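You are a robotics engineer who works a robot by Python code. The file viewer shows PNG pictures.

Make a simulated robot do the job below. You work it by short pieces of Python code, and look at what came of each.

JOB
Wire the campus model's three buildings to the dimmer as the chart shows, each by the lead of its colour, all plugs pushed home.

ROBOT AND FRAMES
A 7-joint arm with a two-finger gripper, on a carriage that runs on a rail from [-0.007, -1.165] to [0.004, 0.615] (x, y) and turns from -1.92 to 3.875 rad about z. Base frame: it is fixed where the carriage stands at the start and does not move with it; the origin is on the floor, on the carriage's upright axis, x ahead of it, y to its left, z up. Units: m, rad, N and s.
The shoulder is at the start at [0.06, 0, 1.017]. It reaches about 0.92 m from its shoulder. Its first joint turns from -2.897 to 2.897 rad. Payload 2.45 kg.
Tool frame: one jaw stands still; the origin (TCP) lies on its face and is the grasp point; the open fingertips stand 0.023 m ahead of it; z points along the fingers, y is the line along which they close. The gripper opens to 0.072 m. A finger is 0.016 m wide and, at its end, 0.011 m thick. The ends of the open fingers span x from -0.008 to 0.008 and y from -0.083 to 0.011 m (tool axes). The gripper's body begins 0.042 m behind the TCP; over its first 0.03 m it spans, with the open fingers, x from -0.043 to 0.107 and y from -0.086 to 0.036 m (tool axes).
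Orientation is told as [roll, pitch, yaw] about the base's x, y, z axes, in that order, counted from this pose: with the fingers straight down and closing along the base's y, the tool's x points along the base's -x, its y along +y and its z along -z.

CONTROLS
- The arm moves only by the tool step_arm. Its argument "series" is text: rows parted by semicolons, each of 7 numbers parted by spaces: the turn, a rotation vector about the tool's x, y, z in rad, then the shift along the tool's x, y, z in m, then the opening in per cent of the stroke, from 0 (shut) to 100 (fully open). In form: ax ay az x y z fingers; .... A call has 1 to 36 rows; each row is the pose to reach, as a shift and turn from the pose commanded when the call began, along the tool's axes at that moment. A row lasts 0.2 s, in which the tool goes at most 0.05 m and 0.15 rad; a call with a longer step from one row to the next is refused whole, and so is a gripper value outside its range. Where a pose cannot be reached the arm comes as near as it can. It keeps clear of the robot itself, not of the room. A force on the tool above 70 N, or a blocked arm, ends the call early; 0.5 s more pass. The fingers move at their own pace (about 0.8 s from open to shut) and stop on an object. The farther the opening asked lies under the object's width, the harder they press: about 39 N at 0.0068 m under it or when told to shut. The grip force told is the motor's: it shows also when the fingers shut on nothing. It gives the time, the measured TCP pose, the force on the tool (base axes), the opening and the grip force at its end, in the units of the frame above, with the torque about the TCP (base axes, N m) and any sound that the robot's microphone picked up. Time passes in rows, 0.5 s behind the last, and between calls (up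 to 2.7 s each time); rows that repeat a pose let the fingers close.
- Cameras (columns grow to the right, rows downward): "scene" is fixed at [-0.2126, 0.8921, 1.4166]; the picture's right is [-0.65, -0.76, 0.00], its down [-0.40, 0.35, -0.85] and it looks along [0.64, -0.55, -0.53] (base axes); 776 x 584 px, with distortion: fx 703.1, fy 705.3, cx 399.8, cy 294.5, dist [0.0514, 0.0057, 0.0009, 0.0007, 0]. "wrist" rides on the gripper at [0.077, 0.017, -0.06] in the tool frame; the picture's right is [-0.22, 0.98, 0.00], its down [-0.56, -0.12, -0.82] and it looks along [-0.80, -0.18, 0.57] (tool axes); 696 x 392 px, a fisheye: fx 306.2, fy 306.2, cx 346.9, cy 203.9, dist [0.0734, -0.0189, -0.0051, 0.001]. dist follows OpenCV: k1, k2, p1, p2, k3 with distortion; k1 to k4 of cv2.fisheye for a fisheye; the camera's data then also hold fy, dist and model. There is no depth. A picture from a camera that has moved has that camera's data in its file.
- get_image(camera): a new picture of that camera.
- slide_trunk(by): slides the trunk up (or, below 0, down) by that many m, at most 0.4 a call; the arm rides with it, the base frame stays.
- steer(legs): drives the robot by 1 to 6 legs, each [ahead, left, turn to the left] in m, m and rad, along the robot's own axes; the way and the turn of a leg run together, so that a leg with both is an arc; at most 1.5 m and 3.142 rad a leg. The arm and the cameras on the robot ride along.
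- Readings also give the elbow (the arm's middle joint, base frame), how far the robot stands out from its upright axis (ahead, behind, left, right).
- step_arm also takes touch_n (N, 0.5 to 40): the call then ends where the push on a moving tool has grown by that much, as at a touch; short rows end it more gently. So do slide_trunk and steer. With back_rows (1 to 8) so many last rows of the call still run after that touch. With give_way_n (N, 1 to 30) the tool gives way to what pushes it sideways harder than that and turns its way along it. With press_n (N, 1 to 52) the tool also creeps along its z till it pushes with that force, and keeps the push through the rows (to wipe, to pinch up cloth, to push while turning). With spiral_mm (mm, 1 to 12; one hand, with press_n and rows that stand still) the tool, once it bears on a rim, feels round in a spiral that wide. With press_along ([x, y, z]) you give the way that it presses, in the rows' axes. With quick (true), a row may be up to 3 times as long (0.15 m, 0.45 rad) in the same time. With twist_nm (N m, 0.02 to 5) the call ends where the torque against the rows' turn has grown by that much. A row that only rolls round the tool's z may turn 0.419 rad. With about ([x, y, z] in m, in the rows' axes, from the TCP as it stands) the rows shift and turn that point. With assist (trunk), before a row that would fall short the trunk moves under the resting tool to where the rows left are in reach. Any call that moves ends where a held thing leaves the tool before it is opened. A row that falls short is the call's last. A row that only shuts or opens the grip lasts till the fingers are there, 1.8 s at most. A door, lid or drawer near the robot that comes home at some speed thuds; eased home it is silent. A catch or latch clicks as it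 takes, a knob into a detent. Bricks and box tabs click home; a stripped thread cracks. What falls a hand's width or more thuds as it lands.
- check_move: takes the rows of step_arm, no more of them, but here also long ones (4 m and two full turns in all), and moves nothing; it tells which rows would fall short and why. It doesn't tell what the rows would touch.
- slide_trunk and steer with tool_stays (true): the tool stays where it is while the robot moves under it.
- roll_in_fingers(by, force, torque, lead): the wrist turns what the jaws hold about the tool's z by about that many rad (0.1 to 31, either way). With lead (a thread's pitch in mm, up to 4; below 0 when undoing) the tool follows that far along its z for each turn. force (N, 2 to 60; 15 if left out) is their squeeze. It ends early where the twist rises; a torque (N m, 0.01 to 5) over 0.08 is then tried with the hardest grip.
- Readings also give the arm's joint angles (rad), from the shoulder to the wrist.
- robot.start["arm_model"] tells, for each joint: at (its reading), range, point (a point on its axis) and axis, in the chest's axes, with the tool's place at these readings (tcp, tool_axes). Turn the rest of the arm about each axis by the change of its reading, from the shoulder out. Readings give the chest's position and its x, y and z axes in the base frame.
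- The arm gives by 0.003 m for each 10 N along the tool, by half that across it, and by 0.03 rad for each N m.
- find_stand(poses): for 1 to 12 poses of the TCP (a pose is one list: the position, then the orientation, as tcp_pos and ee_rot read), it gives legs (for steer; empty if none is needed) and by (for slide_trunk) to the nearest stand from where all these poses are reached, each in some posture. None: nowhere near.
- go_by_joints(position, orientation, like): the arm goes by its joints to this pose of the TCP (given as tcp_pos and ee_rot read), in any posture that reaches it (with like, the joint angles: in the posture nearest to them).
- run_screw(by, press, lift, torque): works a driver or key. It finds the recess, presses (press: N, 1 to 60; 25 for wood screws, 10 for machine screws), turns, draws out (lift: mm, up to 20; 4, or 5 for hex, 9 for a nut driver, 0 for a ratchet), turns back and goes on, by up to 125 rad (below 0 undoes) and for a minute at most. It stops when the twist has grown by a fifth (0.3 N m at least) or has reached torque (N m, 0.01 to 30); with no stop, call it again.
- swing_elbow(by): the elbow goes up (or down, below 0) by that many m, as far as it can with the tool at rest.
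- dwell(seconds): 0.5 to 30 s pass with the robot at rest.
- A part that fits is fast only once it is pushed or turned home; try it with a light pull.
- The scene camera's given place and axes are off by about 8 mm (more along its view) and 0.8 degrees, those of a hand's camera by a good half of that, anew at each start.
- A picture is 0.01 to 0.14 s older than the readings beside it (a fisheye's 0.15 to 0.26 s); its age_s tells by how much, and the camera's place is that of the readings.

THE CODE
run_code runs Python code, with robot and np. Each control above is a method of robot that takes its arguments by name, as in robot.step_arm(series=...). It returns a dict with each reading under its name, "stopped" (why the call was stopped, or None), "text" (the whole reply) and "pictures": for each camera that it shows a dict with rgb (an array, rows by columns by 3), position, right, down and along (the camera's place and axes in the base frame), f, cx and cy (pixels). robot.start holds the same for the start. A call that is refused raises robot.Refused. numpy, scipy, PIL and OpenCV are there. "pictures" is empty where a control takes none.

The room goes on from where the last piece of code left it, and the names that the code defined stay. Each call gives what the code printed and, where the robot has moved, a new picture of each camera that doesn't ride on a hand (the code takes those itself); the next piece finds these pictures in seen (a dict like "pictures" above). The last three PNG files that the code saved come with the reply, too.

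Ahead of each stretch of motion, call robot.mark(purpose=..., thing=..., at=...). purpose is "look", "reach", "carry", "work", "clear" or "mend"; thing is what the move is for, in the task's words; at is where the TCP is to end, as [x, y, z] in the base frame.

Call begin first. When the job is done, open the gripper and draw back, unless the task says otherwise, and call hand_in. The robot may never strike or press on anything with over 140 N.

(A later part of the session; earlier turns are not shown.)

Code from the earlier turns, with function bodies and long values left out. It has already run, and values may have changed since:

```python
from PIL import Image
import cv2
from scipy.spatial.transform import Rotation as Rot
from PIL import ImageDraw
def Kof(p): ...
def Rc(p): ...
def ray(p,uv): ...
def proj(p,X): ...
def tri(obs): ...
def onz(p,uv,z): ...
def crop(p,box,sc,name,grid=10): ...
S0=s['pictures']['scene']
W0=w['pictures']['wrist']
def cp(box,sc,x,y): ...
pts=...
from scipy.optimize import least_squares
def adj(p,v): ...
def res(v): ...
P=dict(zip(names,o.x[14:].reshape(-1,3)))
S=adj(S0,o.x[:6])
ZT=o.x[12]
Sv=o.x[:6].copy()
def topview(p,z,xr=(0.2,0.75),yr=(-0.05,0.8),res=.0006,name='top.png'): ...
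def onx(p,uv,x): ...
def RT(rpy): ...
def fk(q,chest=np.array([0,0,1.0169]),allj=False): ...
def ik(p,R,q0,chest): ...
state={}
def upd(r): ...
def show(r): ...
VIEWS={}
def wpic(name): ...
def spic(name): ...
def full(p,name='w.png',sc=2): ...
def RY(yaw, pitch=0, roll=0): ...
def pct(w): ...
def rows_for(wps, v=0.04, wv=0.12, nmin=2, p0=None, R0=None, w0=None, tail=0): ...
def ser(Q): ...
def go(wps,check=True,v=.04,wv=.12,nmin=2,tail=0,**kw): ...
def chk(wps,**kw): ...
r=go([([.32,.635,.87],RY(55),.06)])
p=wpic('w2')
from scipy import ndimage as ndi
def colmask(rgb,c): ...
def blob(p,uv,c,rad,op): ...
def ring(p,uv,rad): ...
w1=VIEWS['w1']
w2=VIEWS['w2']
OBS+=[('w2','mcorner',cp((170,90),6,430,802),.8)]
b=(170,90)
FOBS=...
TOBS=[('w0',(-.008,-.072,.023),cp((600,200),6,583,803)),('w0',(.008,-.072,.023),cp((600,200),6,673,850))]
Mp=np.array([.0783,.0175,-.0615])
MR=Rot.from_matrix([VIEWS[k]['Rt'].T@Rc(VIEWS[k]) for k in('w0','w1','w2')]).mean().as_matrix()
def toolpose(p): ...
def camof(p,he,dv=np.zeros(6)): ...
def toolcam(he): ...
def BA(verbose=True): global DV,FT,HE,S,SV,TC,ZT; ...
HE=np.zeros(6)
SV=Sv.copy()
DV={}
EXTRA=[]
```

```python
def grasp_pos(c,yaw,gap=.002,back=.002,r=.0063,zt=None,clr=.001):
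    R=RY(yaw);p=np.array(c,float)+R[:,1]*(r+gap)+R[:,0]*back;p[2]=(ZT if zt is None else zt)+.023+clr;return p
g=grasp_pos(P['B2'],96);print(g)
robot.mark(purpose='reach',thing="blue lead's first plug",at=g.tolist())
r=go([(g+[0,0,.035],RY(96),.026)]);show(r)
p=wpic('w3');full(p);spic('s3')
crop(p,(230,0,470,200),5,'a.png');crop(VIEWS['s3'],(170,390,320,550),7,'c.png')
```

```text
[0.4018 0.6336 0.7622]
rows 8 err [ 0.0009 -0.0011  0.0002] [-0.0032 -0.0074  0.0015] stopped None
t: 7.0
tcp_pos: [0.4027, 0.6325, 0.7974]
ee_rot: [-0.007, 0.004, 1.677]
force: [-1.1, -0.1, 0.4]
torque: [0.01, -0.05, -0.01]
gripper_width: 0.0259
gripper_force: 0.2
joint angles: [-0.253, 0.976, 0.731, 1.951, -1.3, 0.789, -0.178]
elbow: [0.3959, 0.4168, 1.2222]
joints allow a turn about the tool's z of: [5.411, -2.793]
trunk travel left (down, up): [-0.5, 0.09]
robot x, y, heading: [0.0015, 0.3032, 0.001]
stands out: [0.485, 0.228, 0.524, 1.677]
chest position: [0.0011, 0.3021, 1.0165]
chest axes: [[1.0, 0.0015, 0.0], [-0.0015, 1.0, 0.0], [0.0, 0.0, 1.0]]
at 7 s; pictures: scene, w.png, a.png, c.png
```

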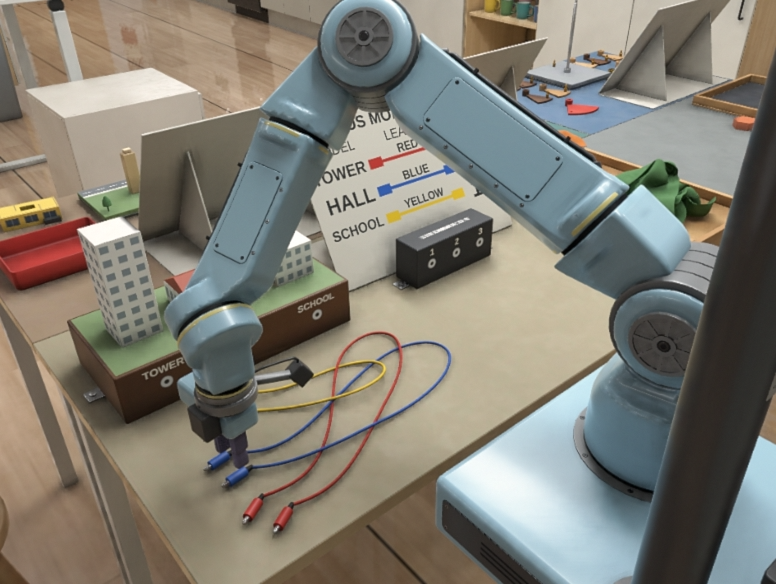

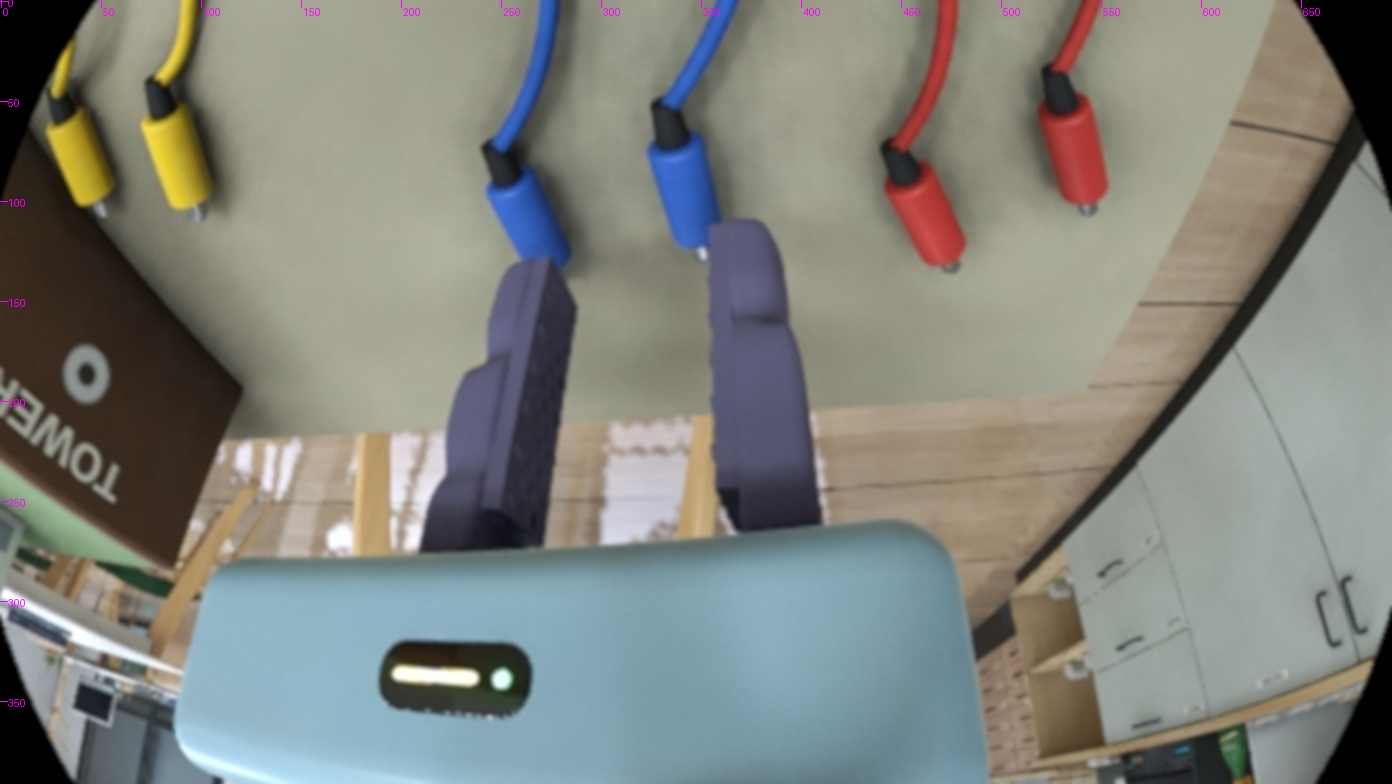

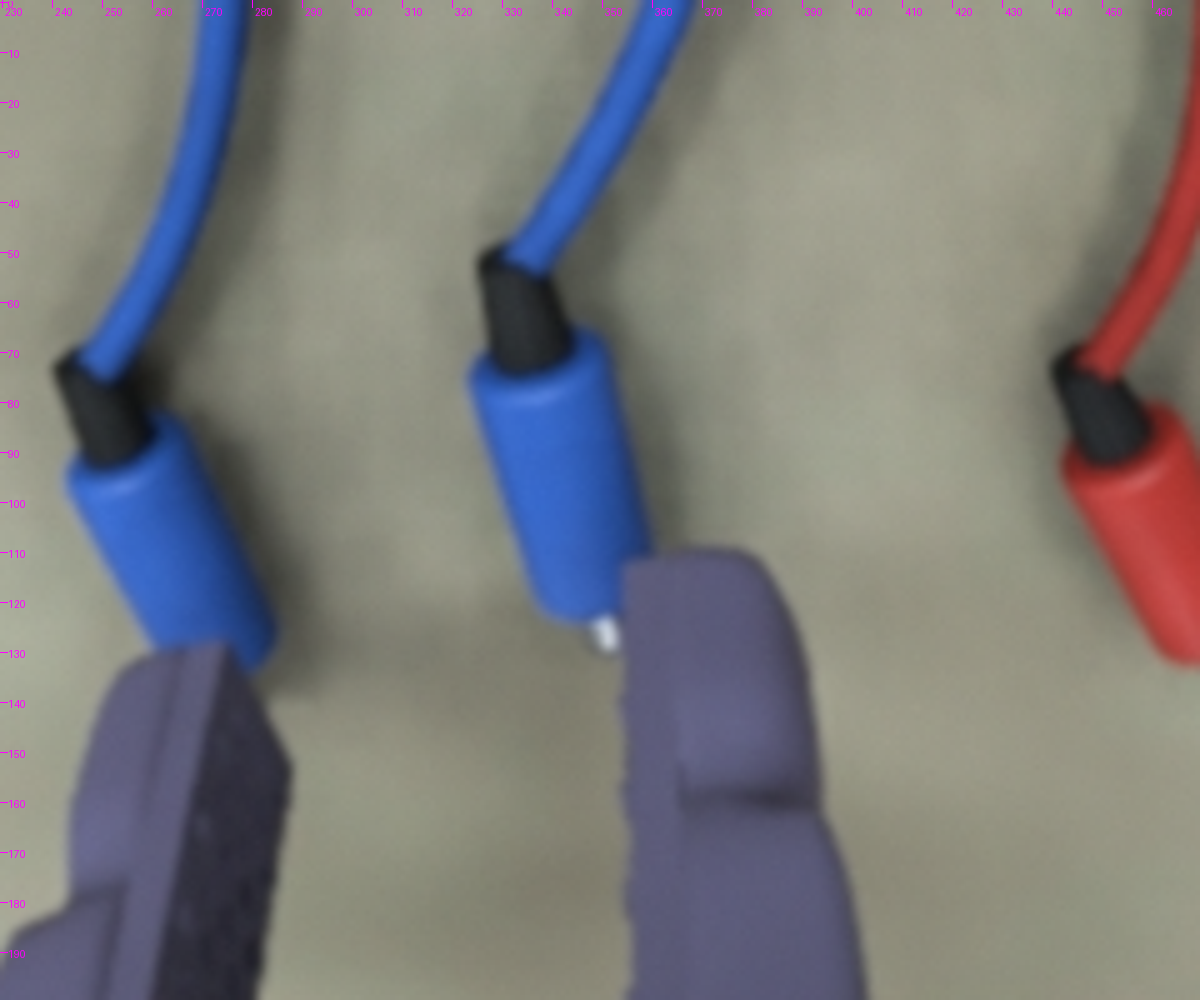

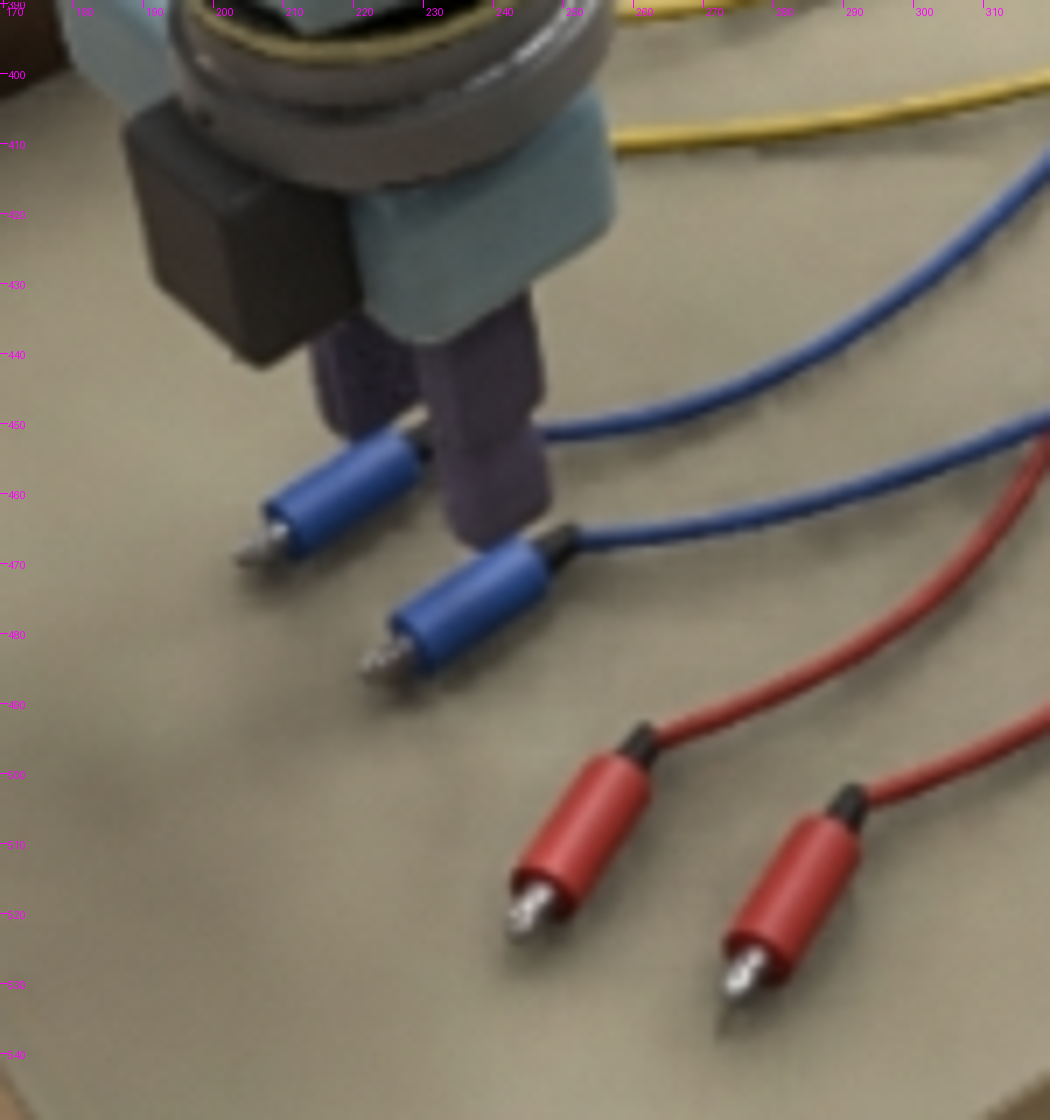

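```python
from scipy.spatial import ConvexHull
PR,PL=.0065,.027
def axis_of(yaw,pit=0): return np.array([np.cos(yaw)*np.cos(pit),np.sin(yaw)*np.cos(pit),np.sin(pit)])
def cyl_pts(c,a,r,L,fil=.001):
    u=np.cross(a,[0,0,1.]);u/=np.linalg.norm(u);v=np.cross(a,u);th=np.linspace(0,2*np.pi,48,endpoint=False)
    ci=np.outer(np.cos(th),u)+np.outer(np.sin(th),v)
    return np.concatenate([c+a*sg*(L/2-d)+ci*(r-e) for sg in(-1,1) for d,e in((0,fil),(fil*.3,fil*.3),(fil,0))])
def hull(cam,X):
    uv=proj(cam,X);h=ConvexHull(uv);return uv[h.vertices],h.equations
def edges(cam,col,X,rng,m=None,tint=None):
    H,_=hull(cam,X);out=[]
    m=ndi.gaussian_filter(chroma(cam['rgb'],col),.5) if m is None else m
    lum=cam['rgb'].astype(float).mean(2);a=cam['rgb'].astype(float)
    Hc=np.r_[H,H[:1]];sl=np.r_[0,np.cumsum(np.linalg.norm(np.diff(Hc,axis=0),axis=1))];t=np.arange(0,sl[-1],1.)
    f=lambda t:np.c_[np.interp(t%sl[-1],sl,Hc[:,0]),np.interp(t%sl[-1],sl,Hc[:,1])]
    Q=f(t);T=f(t+.7)-f(t-.7);N=np.c_[T[:,1],-T[:,0]];N/=np.linalg.norm(N,axis=1)[:,None];N*=np.sign(((Q-H.mean(0))*N).sum(1))[:,None]
    ss=np.arange(-rng,rng+.01,.25)
    for q,n in zip(Q,N):
        L_=q+np.outer(ss,n);v=ndi.map_coordinates(m,L_[:,::-1].T,order=1,mode='nearest');g=-np.gradient(v,.25);i=np.argmax(ndi.gaussian_filter1d(g,2))
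        if i<2 or i>len(ss)-3: continue
        o_=L_[i]+2.5*n;i_=L_[i]-2.5*n
        sm=lambda im,z:ndi.map_coordinates(im,[[z[1]],[z[0]]],order=1,mode='nearest')[0]
        if sm(m,i_)-sm(m,o_)<18: continue
        if not(2<o_[1]<a.shape[0]-3): continue
        out.append((L_[i],sm(lum,o_),sm(a[...,2]-a[...,1],o_)))
    return out
def chroma(rgb,c):
    a=rgb.astype(float);R,G,B=a[...,0],a[...,1],a[...,2]
    return {'B':B-R,'R':R-G,'Y':(R+G)/2-B}[c]
def fit_plug(cam,col,c,yaw,free='xyw',r=None,L=None,pit=0,rngs=(6,3,2),draw=None,minl=45):
    x=np.r_[c,np.radians(yaw),np.radians(pit),PR if r is None else r,PL if L is None else L];idx=['xyzwprl'.index(k) for k in free]
    m=ndi.gaussian_filter(chroma(cam['rgb'],col),.5)
    def X(v):
        y=x.copy();y[idx]=v;return cyl_pts(y[:3],axis_of(y[3],y[4]),y[5],y[6])
    for rg in rngs:
        e=np.array([q for q,l,bg in edges(cam,col,X(x[idx]),rg,m) if l>minl and bg<8])
        def res(v):
            _,eq=hull(cam,X(v));return (e@eq[:,:2].T+eq[:,2]).max(1)
        o=least_squares(res,x[idx],loss='cauchy',f_scale=.5,x_scale=[.001 if i not in(3,4) else .05 for i in idx],diff_step=None);x[idx]=o.x
    if draw is not None: draw.append((hull(cam,X(x[idx]))[0],e))
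    return x[:3].copy(),np.degrees(x[3]),np.degrees(x[4]),x[5],x[6],np.median(abs(o.fun)),len(e)
def drawfit(cam,dr,box,sc,name):
    im=crop(cam,box,sc,None,20);d=ImageDraw.Draw(im)
    for H,e in dr:
        H=(np.r_[H,H[:1]]+.5-box[:2])*sc;d.line([tuple(a) for a in H],fill=(0,255,0))
        for q in (np.array(e).reshape(-1,2)+.5-box[:2])*sc: d.point(tuple(q),fill=(255,255,255))
    im.save(name)
YAW=dict(Y1=68.5,Y2=70.5,B1=97,B2=96,R1=119,R2=118)
C3=camof(VIEWS['w3'],HE);dr=[]
for k in YAW:
    f=fit_plug(C3,k[0],P[k],YAW[k],'xywrl',draw=dr);print(k,f[0]-P[k],np.round(f[1:],4))
drawfit(C3,dr,(0,0,600,200),3,'a.png')
C2=camof(VIEWS['w2'],HE,DV['w2']);dr=[]
for k in ['B1','B2','R1','R2','Y1']:
    f=fit_plug(C2,k[0],P[k],YAW[k],'xywrl',draw=dr,rngs=(3,2,2));print(k,f[0]-P[k],np.round(f[1:],4))
drawfit(C2,dr,(130,0,400,200),5,'b.png')
```

```text
Y1 [-0.0012  0.003   0.    ] [69.7427  0.      0.0063  0.0259  0.1396 39.    ]
Y2 [-0.0001  0.0029  0.    ] [70.0347  0.      0.0063  0.0261  0.0257 84.    ]
B1 [-0.0001  0.0031  0.    ] [ 95.3302   0.       0.0062   0.0265   0.0283 110.    ]
B2 [-0.0007  0.0027  0.    ] [ 95.6265   0.       0.0062   0.0266   0.0167 120.    ]
R1 [-0.0012  0.0027  0.    ] [119.5692   0.       0.0062   0.0266   0.016  127.    ]
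R2 [-0.0016  0.0023  0.    ] [119.7201   0.       0.0062   0.0265   0.0076 134.    ]
B1 [0.0005 0.0002 0.    ] [95.4553  0.      0.0059  0.0255  0.0664 80.    ]
B2 [0.0002 0.0002 0.    ] [95.6997  0.      0.0059  0.0257  0.0466 90.    ]
R1 [0.0002 0.0002 0.    ] [119.4355   0.       0.006    0.0261   0.0212 104.    ]
R2 [0.0001 0.0001 0.    ] [119.2806   0.       0.0061   0.0261   0.0122  96.    ]
Y1 [-0.0013  0.0002  0.    ] [70.7068  0.      0.0059  0.0245  0.0629 38.    ]
at 7 s; pictures: a.png, b.png
```

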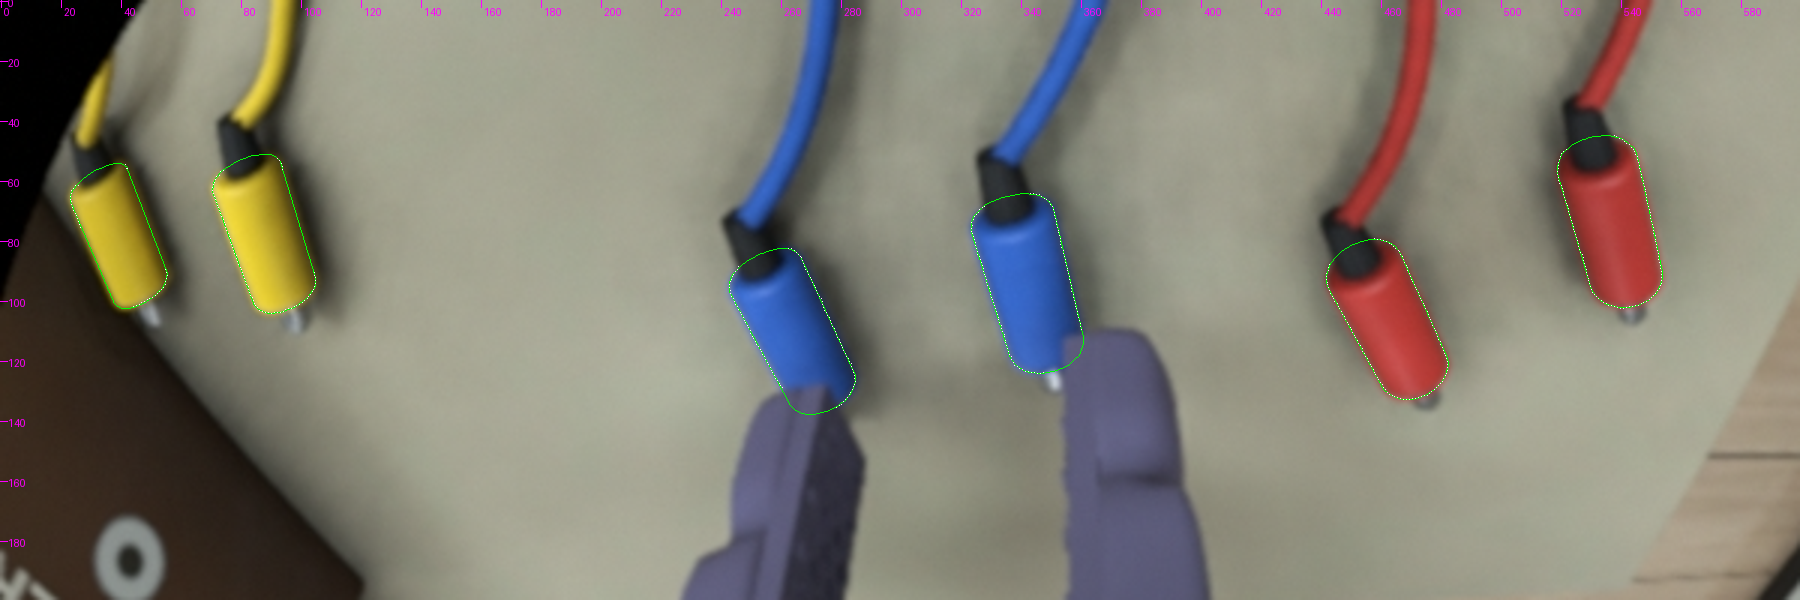

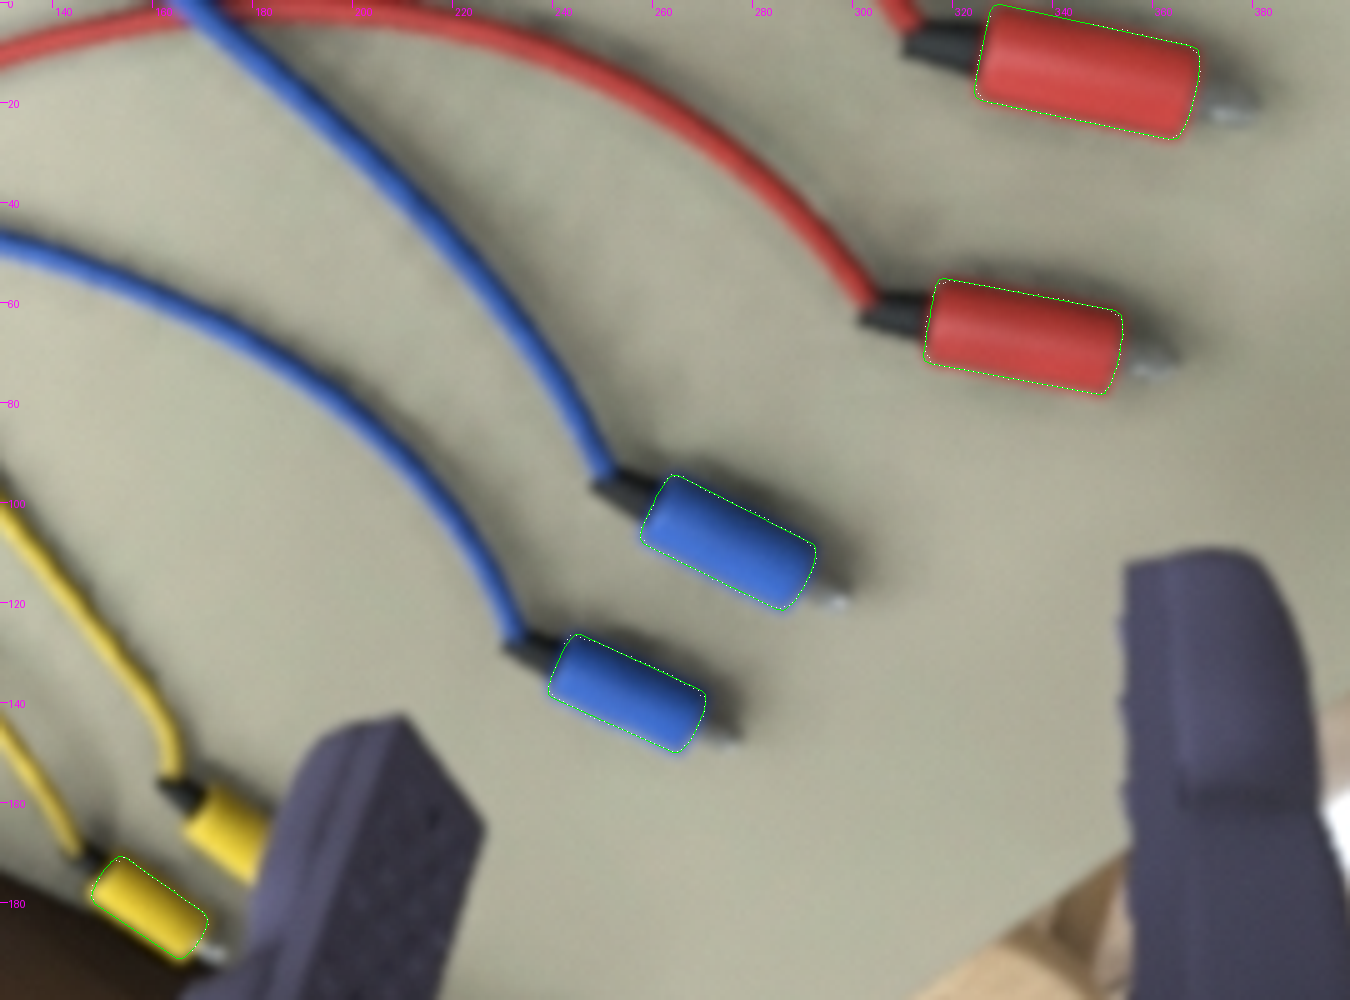

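```python
def setobs(v,k,uv,sg):
    global OBS
    OBS=[o_ for o_ in OBS if not(o_[0]==v and o_[1]==k)]+[(v,k,np.array(uv,float),sg)]
for k in YAW:
    f=fit_plug(C3,k[0],P[k],YAW[k],'xywrl');setobs('w3',k,proj(C3,f[0]),.4 if k!='Y1' else .8);YAW[k]=f[1]
for k in ['B1','B2','R1','R2']:
    f=fit_plug(C2,k[0],P[k],YAW[k],'xywrl',rngs=(3,2,2));setobs('w2',k,proj(C2,f[0]),.3)
OBS=[o_ for o_ in OBS if not(o_[1]=='Y1' and o_[0] in('w2','w0'))]
setobs('w3','tower',ring(VIEWS['w3'],(42.5,186.5),20),.4)
setobs('w3','mcorner',(121,194.5),.8)
setobs('w3','mcorner_top',(87.5,283.5),1.5)
FOBS+=[((.008,-.0259,.023),cp((230,0),5,226,640)),((-.008,-.0259,.023),cp((230,0),5,294,770))]
BA()
```

```text
w0 {'tower': (-0.1, -0.0), 'hall': (0.0, -0.0), 'd1': (-0.1, 0.0), 'd2': (-0.0, -0.0), 'd3': (0.1, -0.0), 'Y2': (0.1, -0.3), 'B1': (-0.0, 0.2), 'B2': (-0.1, -0.0), 'R1': (0.2, 0.2), 'R2': (-0.0, 0.1), 'mcorner': (-0.2, 0.1), 'mcorner_top': (0.0, -0.6), 'dcorner': (-0.3, 0.2), 'dcorner_top': (0.1, 0.2), 'dcorner2': (-0.3, 0.2), 'dcorner2_top': (-0.5, 0.4)}
w1 {'hall': (-0.1, -0.1), 'school': (0.1, 0.0), 'd1': (0.2, 0.1), 'mcorner2': (0.1, -0.3), 'mcorner2_top': (-0.5, 0.0), 'dcorner': (0.4, -0.3)}
w2 {'hall': (0.2, 0.2), 'mcorner': (-0.3, -0.9), 'B1': (0.0, 0.0), 'B2': (-0.0, -0.0), 'R1': (-0.0, 0.1), 'R2': (-0.0, 0.1)}
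w3 {'Y1': (-0.0, -0.1), 'Y2': (-0.1, -0.0), 'B1': (0.0, -0.1), 'B2': (0.0, 0.1), 'R1': (0.0, -0.0), 'R2': (0.0, 0.0), 'tower': (0.2, -0.1), 'mcorner': (-0.1, -0.1), 'mcorner_top': (-1.5, 0.1)}
S {'tower': (-0.0, -0.1), 'hall': (0.1, -0.2), 'd1': (0.0, 0.1), 'd2': (0.0, -0.0), 'd3': (0.0, -0.0), 'Y1': (-0.2, 0.1), 'Y2': (-0.1, 0.2), 'B1': (-0.1, -0.4), 'B2': (0.1, -0.0), 'R1': (0.4, 0.1), 'R2': (0.6, 0.1), 'mcorner': (0.3, 0.9), 'mcorner_top': (-1.4, 0.3), 'dcorner': (-0.1, -0.1), 'dcorner_top': (0.2, 0.2), 'dcorner2': (-0.4, 0.3), 'dcorner2_top': (-0.1, 0.3), 'school': (0.1, 0.0), 'mcorner2': (-0.3, -0.1), 'mcorner2_top': (0.0, 0.1)}
fing [[-1.3, 0.3], [-1.1, 0.8], [-1.0, -0.0], [-1.0, 0.3], [0.1, 0.3], [5.3, -1.1], [5.0, -1.0]]
T w0 [-1.2214  0.2099]
T w0 [ 0.0476 -0.0125]
cost 67.65310968378228 HE [ 0.0036 -0.0033 -0.0097  0.002  -0.0086  0.0014] sd [0.0009 0.0006 0.0012 0.0021 0.0019 0.0026] SV [ 0.019  -0.0084 -0.0142  0.0066 -0.0017 -0.0021] ZT 0.7440210198063975 0.0013231314265811235 FT [-0.0001 -0.0044  0.0001]
B1 [0.4471 0.6379 0.7504] [0.0008 0.001  0.0014]
B2 [0.4079 0.634  0.7503] [0.0007 0.0009 0.0013]
R1 [0.3503 0.6454 0.7501] [0.0006 0.0008 0.0013]
R2 [0.3157 0.6259 0.7501] [0.0006 0.0007 0.0013]
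Y1 [0.5708 0.5823 0.7506] [0.0018 0.0013 0.0015]
Y2 [0.5343 0.5949 0.7506] [0.0014 0.0011 0.0015]
d1 [0.5909 0.1355 0.7841] [0.0037 0.0024 0.0021]
d2 [0.5907 0.0748 0.7841] [0.0038 0.0027 0.0021]
d3 [0.5905 0.014  0.7841] [0.0041 0.003  0.0021]
hall [0.5914 0.5078 0.7857] [0.0017 0.0012 0.0014]
school [0.5906 0.3829 0.7857] [0.0022 0.0013 0.0015]
tower [0.5923 0.6326 0.7857] [0.0014 0.0013 0.0014]
at 7 s; pictures: none, as the robot has not moved
```

```python
old=VIEWS['w3'];print(old['age_s'])
p=wpic('w3b');print(p['age_s'],p['position']-old['position'])
d=np.abs(p['rgb'].astype(int)-old['rgb']).mean(2)
Image.fromarray(np.clip(d*6,0,255).astype('u1')).resize((1392,784)).save('b.png')
crop(p,(230,0,470,200),5,'a.png')
```

```text
0.164
0.164 [0. 0. 0.]
at 7 s; pictures: b.png, a.png
```

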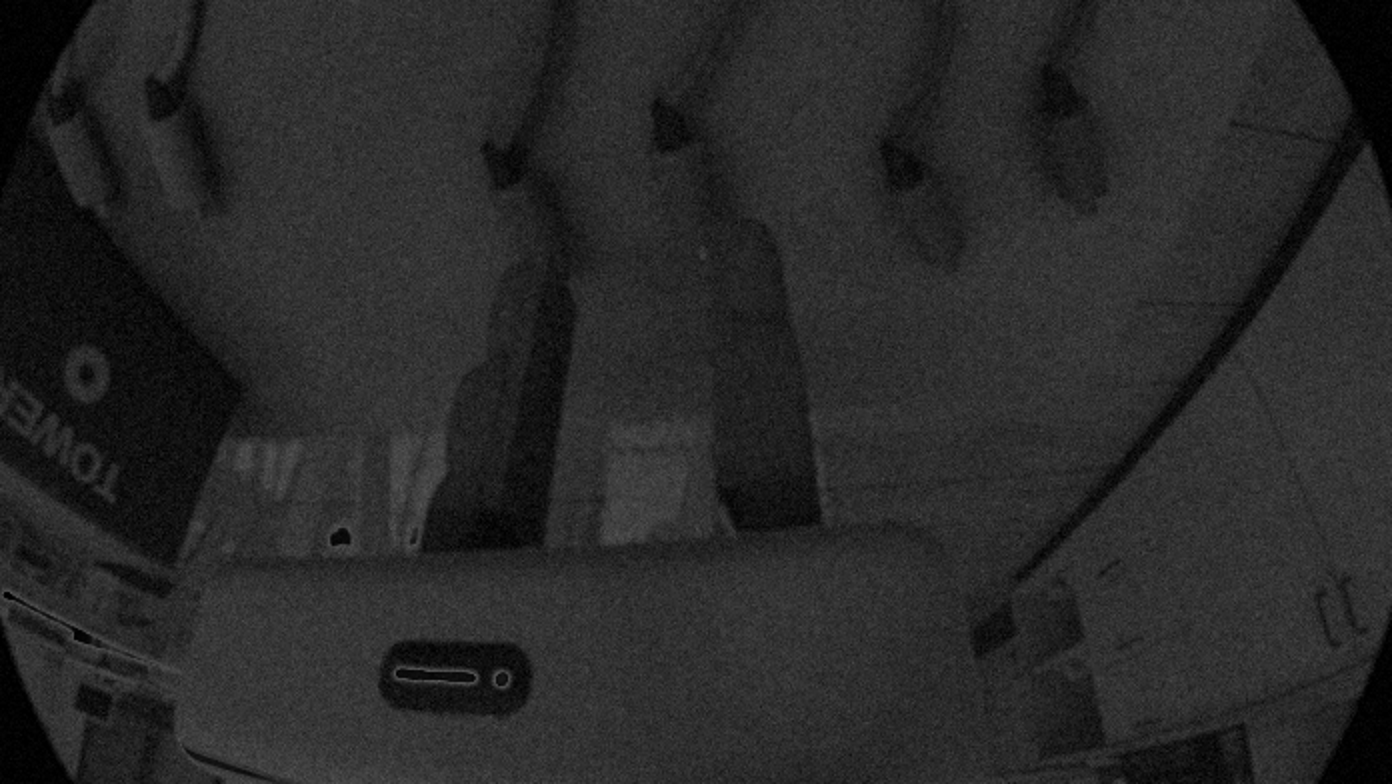

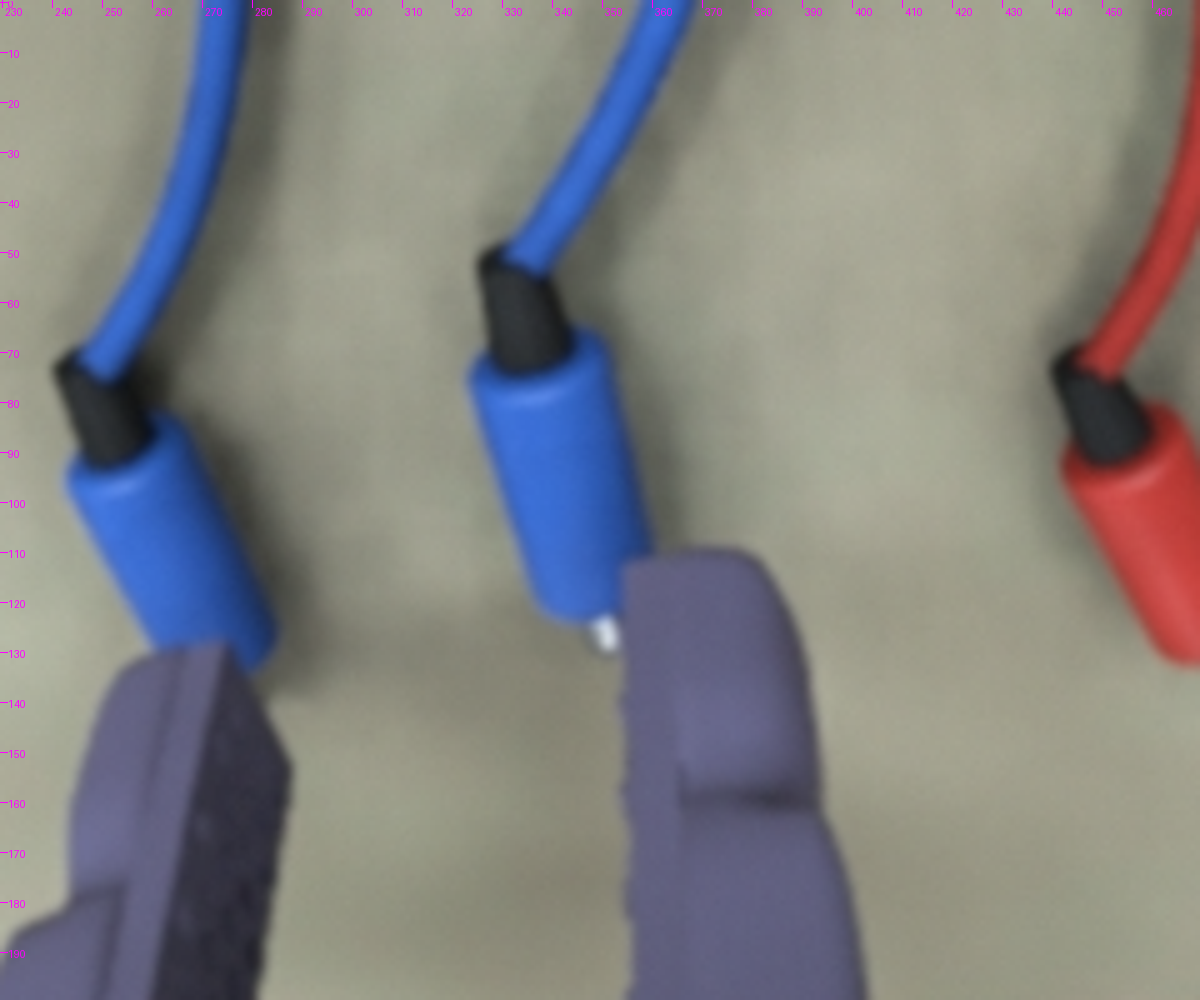

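```python
FOBS=FOBS[:5]
BA()
for a,uv in FOBS+[((0,-.0259,0),cp((230,0),5,226,640)),((0,-.0259,0),cp((230,0),5,294,770))]: print(a,onz(TC,uv,.023))
```

```text
w0 {'tower': (-0.0, -0.0), 'hall': (0.1, -0.0), 'd1': (-0.0, 0.0), 'd2': (-0.0, -0.0), 'd3': (0.0, -0.0), 'Y2': (0.1, -0.2), 'B1': (-0.0, 0.1), 'B2': (-0.1, -0.1), 'R1': (0.2, 0.3), 'R2': (0.0, 0.2), 'mcorner': (-0.3, 0.0), 'mcorner_top': (0.1, -0.6), 'dcorner': (-0.2, 0.1), 'dcorner_top': (0.2, 0.3), 'dcorner2': (-0.4, 0.1), 'dcorner2_top': (-0.5, 0.5)}
w1 {'hall': (0.2, -0.1), 'school': (0.1, 0.0), 'd1': (-0.1, 0.1), 'mcorner2': (0.0, -0.3), 'mcorner2_top': (-0.5, 0.2), 'dcorner': (0.1, -0.4)}
w2 {'hall': (0.0, 0.3), 'mcorner': (-0.2, -0.5), 'B1': (0.1, 0.1), 'B2': (0.0, -0.0), 'R1': (0.0, -0.0), 'R2': (0.1, -0.0)}
w3 {'Y1': (0.0, -0.0), 'Y2': (-0.0, 0.0), 'B1': (0.0, -0.1), 'B2': (-0.0, 0.0), 'R1': (-0.0, -0.0), 'R2': (-0.0, -0.0), 'tower': (0.0, -0.1), 'mcorner': (-0.2, -0.0), 'mcorner_top': (-2.0, 0.4)}
S {'tower': (-0.0, -0.0), 'hall': (0.1, -0.1), 'd1': (-0.0, 0.1), 'd2': (0.0, -0.0), 'd3': (0.0, -0.0), 'Y1': (-0.0, -0.1), 'Y2': (0.1, 0.0), 'B1': (-0.0, -0.6), 'B2': (0.0, -0.3), 'R1': (0.1, -0.3), 'R2': (-0.1, -0.4), 'mcorner': (0.6, 0.9), 'mcorner_top': (-1.4, 0.6), 'dcorner': (-0.1, -0.2), 'dcorner_top': (0.2, 0.2), 'dcorner2': (-0.4, 0.2), 'dcorner2_top': (-0.1, 0.4), 'school': (0.1, -0.0), 'mcorner2': (-0.3, -0.2), 'mcorner2_top': (-0.1, 0.2)}
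fing [[-0.8, 0.4], [0.4, 0.1], [0.4, -0.3], [-0.8, -0.2], [0.3, 0.2]]
T w0 [-0.6014  0.2142]
T w0 [0.63   0.1262]
cost 22.21481170623129 HE [-0.0002 -0.0048 -0.0055 -0.0009 -0.0062 -0.0047] sd [0.0006 0.0005 0.0009 0.0021 0.0019 0.0024] SV [ 0.0177 -0.0134 -0.0099  0.0137  0.0035  0.006 ] ZT 0.739883353517742 0.0010928149933558486 FT [-0.0004 -0.0004  0.0001]
B1 [0.4479 0.6411 0.7463] [0.0007 0.0008 0.0011]
B2 [0.4089 0.637  0.7463] [0.0006 0.0007 0.0011]
R1 [0.3514 0.648  0.7461] [0.0005 0.0007 0.0011]
R2 [0.3171 0.6284 0.7462] [0.0006 0.0006 0.001 ]
Y1 [0.5716 0.5865 0.7464] [0.0017 0.001  0.0013]
Y2 [0.5352 0.5989 0.7464] [0.0013 0.0009 0.0013]
d1 [0.5917 0.142  0.7798] [0.0035 0.002  0.002 ]
d2 [0.5914 0.0819 0.7798] [0.0037 0.0022 0.002 ]
d3 [0.5911 0.0218 0.7798] [0.004  0.0026 0.002 ]
hall [0.5928 0.5122 0.7808] [0.0016 0.001  0.0012]
school [0.592  0.3873 0.7808] [0.0021 0.0011 0.0012]
tower [0.5936 0.6371 0.7809] [0.0014 0.0011 0.0012]
(0.008, 0, 0.023) [0.0078 0.0003 0.023 ]
(0.008, -0.0608, 0.023) [ 0.0078 -0.0613  0.023 ]
(-0.008, -0.0608, 0.023) [-0.0076 -0.0614  0.023 ]
(0.008, -0.072, 0.023) [ 0.0075 -0.072   0.023 ]
(-0.008, -0.072, 0.023) [-0.0073 -0.0724  0.023 ]
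(0, -0.0259, 0) [ 0.0076 -0.0312  0.023 ]
(0, -0.0259, 0) [-0.0075 -0.0311  0.023 ]
at 7 s; pictures: none, as the robot has not moved
```

```python
_rows=rows_for
def rows_for(wps,v=.04,wv=.12,nmin=2,p0=None,R0=None,w0=None,tail=0):
    Q=_rows(wps,v,wv,nmin,p0,R0,w0,tail);st=pct(state['w'] if w0 is None else w0)
    cur=Q[-1,6]
    for i in range(len(Q)-1,-1,-1):
        if abs(Q[i,6]-cur)>=6: cur=Q[i,6]
        Q[i,6]=cur
    for i in range(len(Q)):
        if abs(Q[i,6]-st)<6 and abs(Q[-1,6]-st)>=6: Q[i,6]=st
        else: break
    return Q
def grip(w):
    r=upd(robot.step_arm(series='0 0 0 0 0 0 %.2f'%pct(w)));state['w']=w;return r
PR,PL=.0062,.0263
g=grasp_pos(P['B2'],YAW['B2'],gap=.0015,back=.002,r=PR);print(g)
robot.mark(purpose='reach',thing="blue lead's first plug",at=g.tolist())
r=go([(g,RY(YAW['B2']),.026)],v=.012,touch_n=4);show(r)
if r['stopped'] is None:
    r=grip(0);show(r)
p=wpic('w4');crop(p,(230,40,470,240),5,'a.png');spic('s4');crop(VIEWS['s4'],(170,390,320,550),7,'c.png')
```

```text
[0.4014 0.6343 0.7639]
rows 4 err [ 0.0012  0.0008 -0.0002] [0.0027 0.0033 0.007 ] stopped None
t: 8.9
tcp_pos: [0.4026, 0.6351, 0.7637]
ee_rot: [0.003, -0.003, 1.676]
force: [-0.1, -0.8, -0.8]
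torque: [-0.01, 0.0, 0.01]
gripper_width: 0.0259
gripper_force: 0.1
joint angles: [-0.272, 1.047, 0.7, 1.936, -1.37, 0.749, -0.106]
elbow: [0.4065, 0.4252, 1.1954]
joints allow a turn about the tool's z of: [5.411, -2.793]
trunk travel left (down, up): [-0.5, 0.09]
robot x, y, heading: [0.0015, 0.3032, 0.001]
stands out: [0.492, 0.228, 0.524, 1.677]
chest position: [0.0011, 0.3021, 1.0171]
chest axes: [[1.0, 0.0015, 0.0], [-0.0015, 1.0, 0.0], [0.0, 0.0, 1.0]]
t: 9.7
tcp_pos: [0.4024, 0.635, 0.7633]
ee_rot: [0.001, -0.003, 1.669]
force: [-0.7, -0.6, 0.8]
mean force: [0.02, 0.03, 0.02]
torque: [0.04, -0.03, -0.01]
gripper_width: 0.0111
gripper_force: 38.6
joint angles: [-0.274, 1.047, 0.698, 1.937, -1.37, 0.747, -0.099]
elbow: [0.4065, 0.4252, 1.1954]
joints allow a turn about the tool's z of: [5.411, -2.793]
trunk travel left (down, up): [-0.5, 0.09]
robot x, y, heading: [0.0015, 0.3032, 0.001]
stands out: [0.492, 0.228, 0.524, 1.677]
chest position: [0.0011, 0.3021, 1.0171]
chest axes: [[1.0, 0.0015, 0.0], [-0.0015, 1.0, 0.0], [0.0, 0.0, 1.0]]
at 10 s; pictures: scene, a.png, c.png
```

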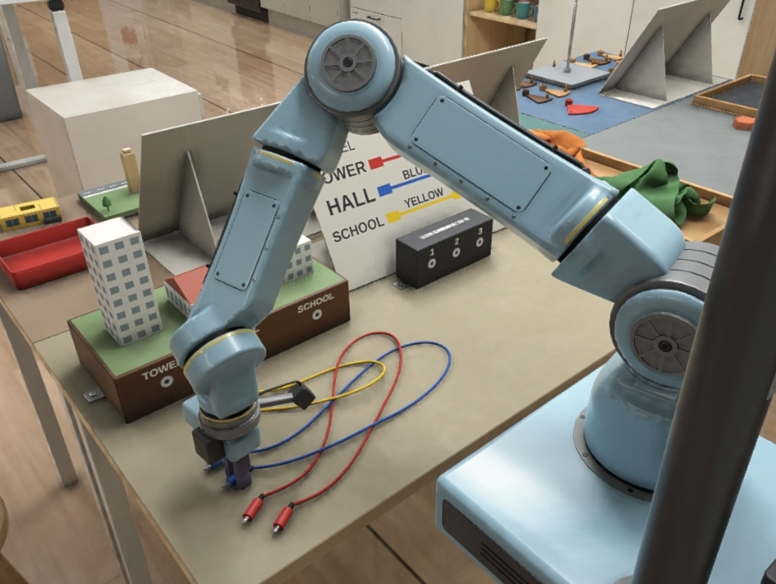

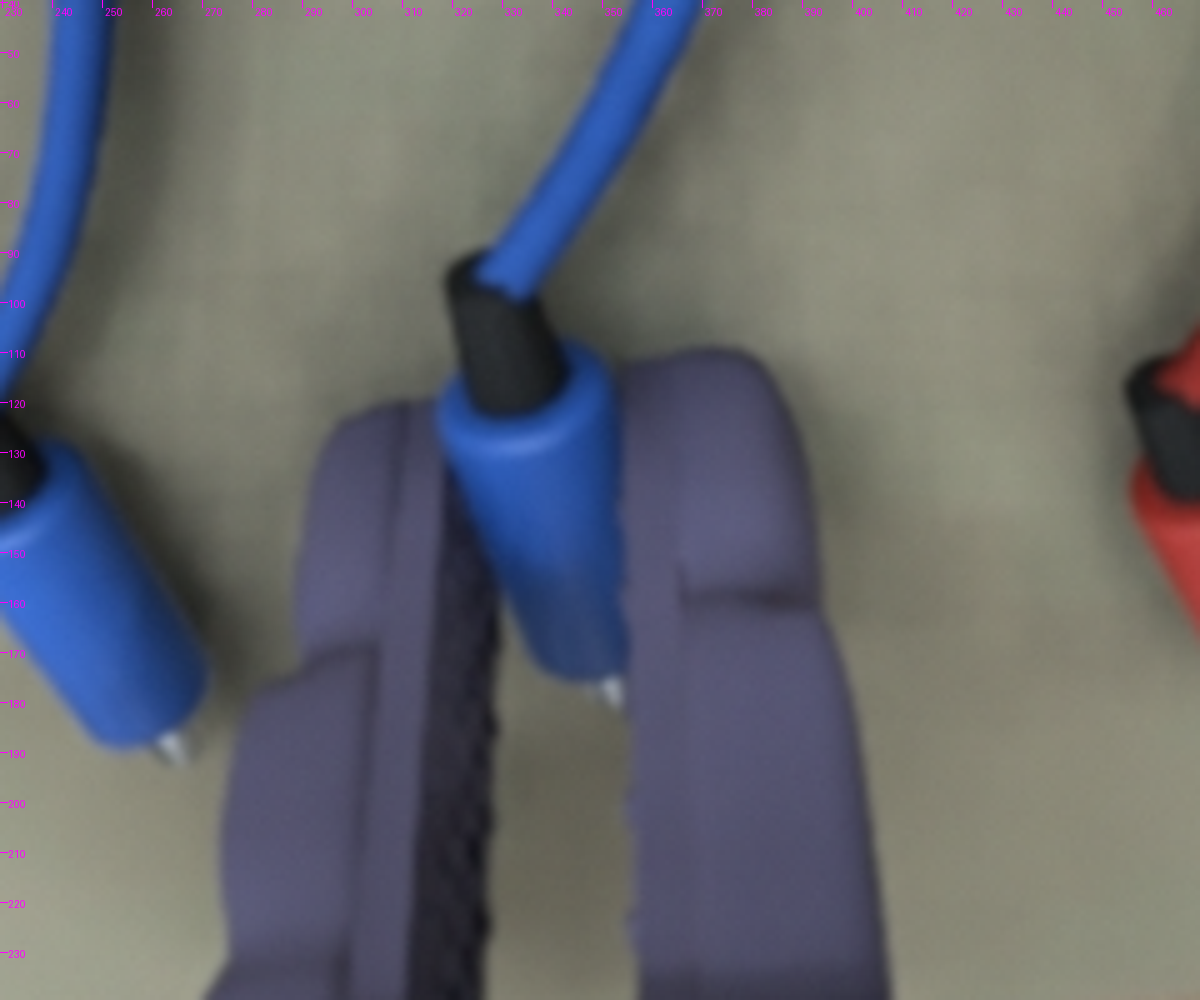

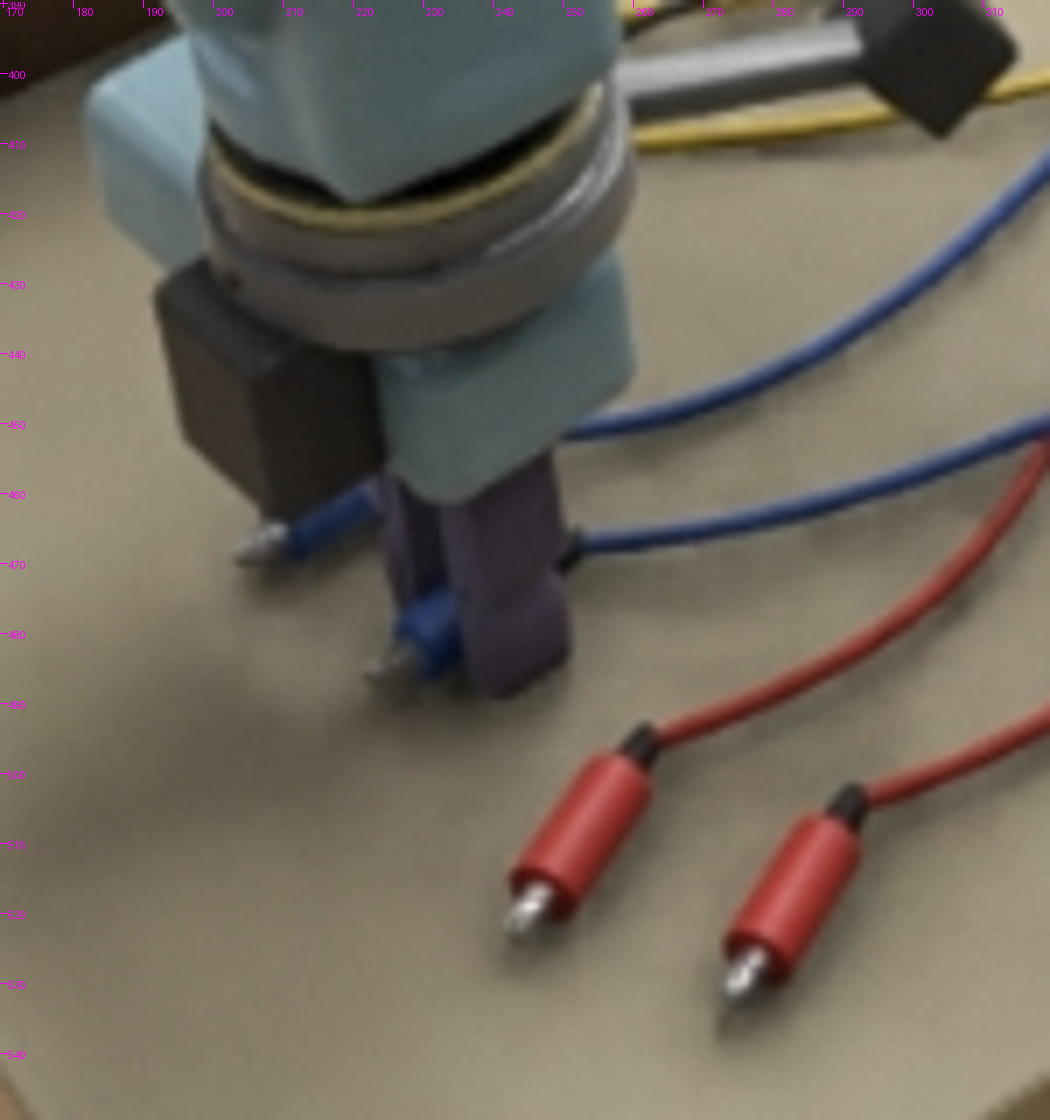

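```python
F=np.diag([-1.,1,-1])
def handcam(p):
    q=dict(TC);q['rgb']=p['rgb'];q['position']=F@TC['position'];q['right'],q['down'],q['along']=(F@Rc(TC)).T;return q
C4=camof(VIEWS['w4'],HE);dr=[]
for k in ['B1','R1','R2','Y2']:
    try:
        f=fit_plug(C4,k[0],P[k],YAW[k],'xywrl',draw=dr);print(k,f[0]-P[k],np.round(f[1:],4));setobs('w4',k,proj(C4,f[0]),.4)
    except Exception as e: print(k,e)
f=fit_plug(C4,'B',P['B2'],YAW['B2'],'xyw',draw=dr,minl=20);print(f)
print('in hand',F@C4['R'].T@(f[0]-C4['t']))
drawfit(C4,dr,(0,40,640,260),2,'a.png')
def inhand(p,col,c0=(.002,-.0056,-.017),free='xyzwp',name='b.png',pit=0):
    H=handcam(p);dr=[];f=fit_plug(H,col,np.array(c0),0,free,draw=dr,minl=20,pit=pit);print('inhand',free,f[0],np.round(f[1:],4))
    if name: drawfit(H,dr,(280,70,400,210),7,name)
    return f
inhand(VIEWS['w4'],'B');inhand(VIEWS['w4'],'B',free='xywrl');inhand(VIEWS['w4'],'B',free='xzp')
def camat(p,R):
    q=dict(TC);q['position']=p+R@TC['position'];q['right'],q['down'],q['along']=(R@Rc(TC)).T;return q
for t in [(.48,.06,.84),(.50,.05,.83),(.545,.0275,.80),(.56,.0275,.797)]:
    print(t,proj(camat(np.array(t),RY(0)),np.array([P[k] for k in('d1','d2','d3')])).round(0).tolist())
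```

```text
B1 [-0.0005  0.0001  0.    ] [ 95.6922   0.       0.0061   0.0258   0.023  126.    ]
R1 [0.0007 0.0002 0.    ] [119.3829   0.       0.0061   0.0262   0.0475 140.    ]
R2 [0.0012 0.0003 0.    ] [119.8392   0.       0.0061   0.0261   0.0283 149.    ]
Y2 [-0.0019  0.0007  0.    ] [69.7887  0.      0.0063  0.0254  0.0221 87.    ]
(array([0.4072, 0.6376, 0.7463]), np.float64(96.5251146608978), np.float64(0.0), np.float64(0.0062), np.float64(0.0263), np.float64(0.20926388797219886), 50)
in hand [ 0.0007 -0.0061 -0.0166]
inhand xyzwp [ 0.0017 -0.0064 -0.0178] [ 0.5276  0.7797  0.0062  0.0263  0.03   49.    ]
inhand xywrl [ 0.001  -0.0063 -0.017 ] [ 0.1494  0.      0.0061  0.0264  0.0213 49.    ]
inhand xzp [-0.0012 -0.0056 -0.0144] [ 0.     -4.5016  0.0062  0.0263  0.2018 49.    ]
(0.48, 0.06, 0.84) [[493.0, 193.0], [413.0, 203.0], [334.0, 212.0]]
(0.5, 0.05, 0.83) [[515.0, 186.0], [429.0, 196.0], [341.0, 207.0]]
(0.545, 0.0275, 0.8) [[588.0, 175.0], [483.0, 187.0], [364.0, 202.0]]
(0.56, 0.0275, 0.797) [[601.0, 160.0], [490.0, 173.0], [358.0, 189.0]]
at 10 s; pictures: a.png, b.png
```

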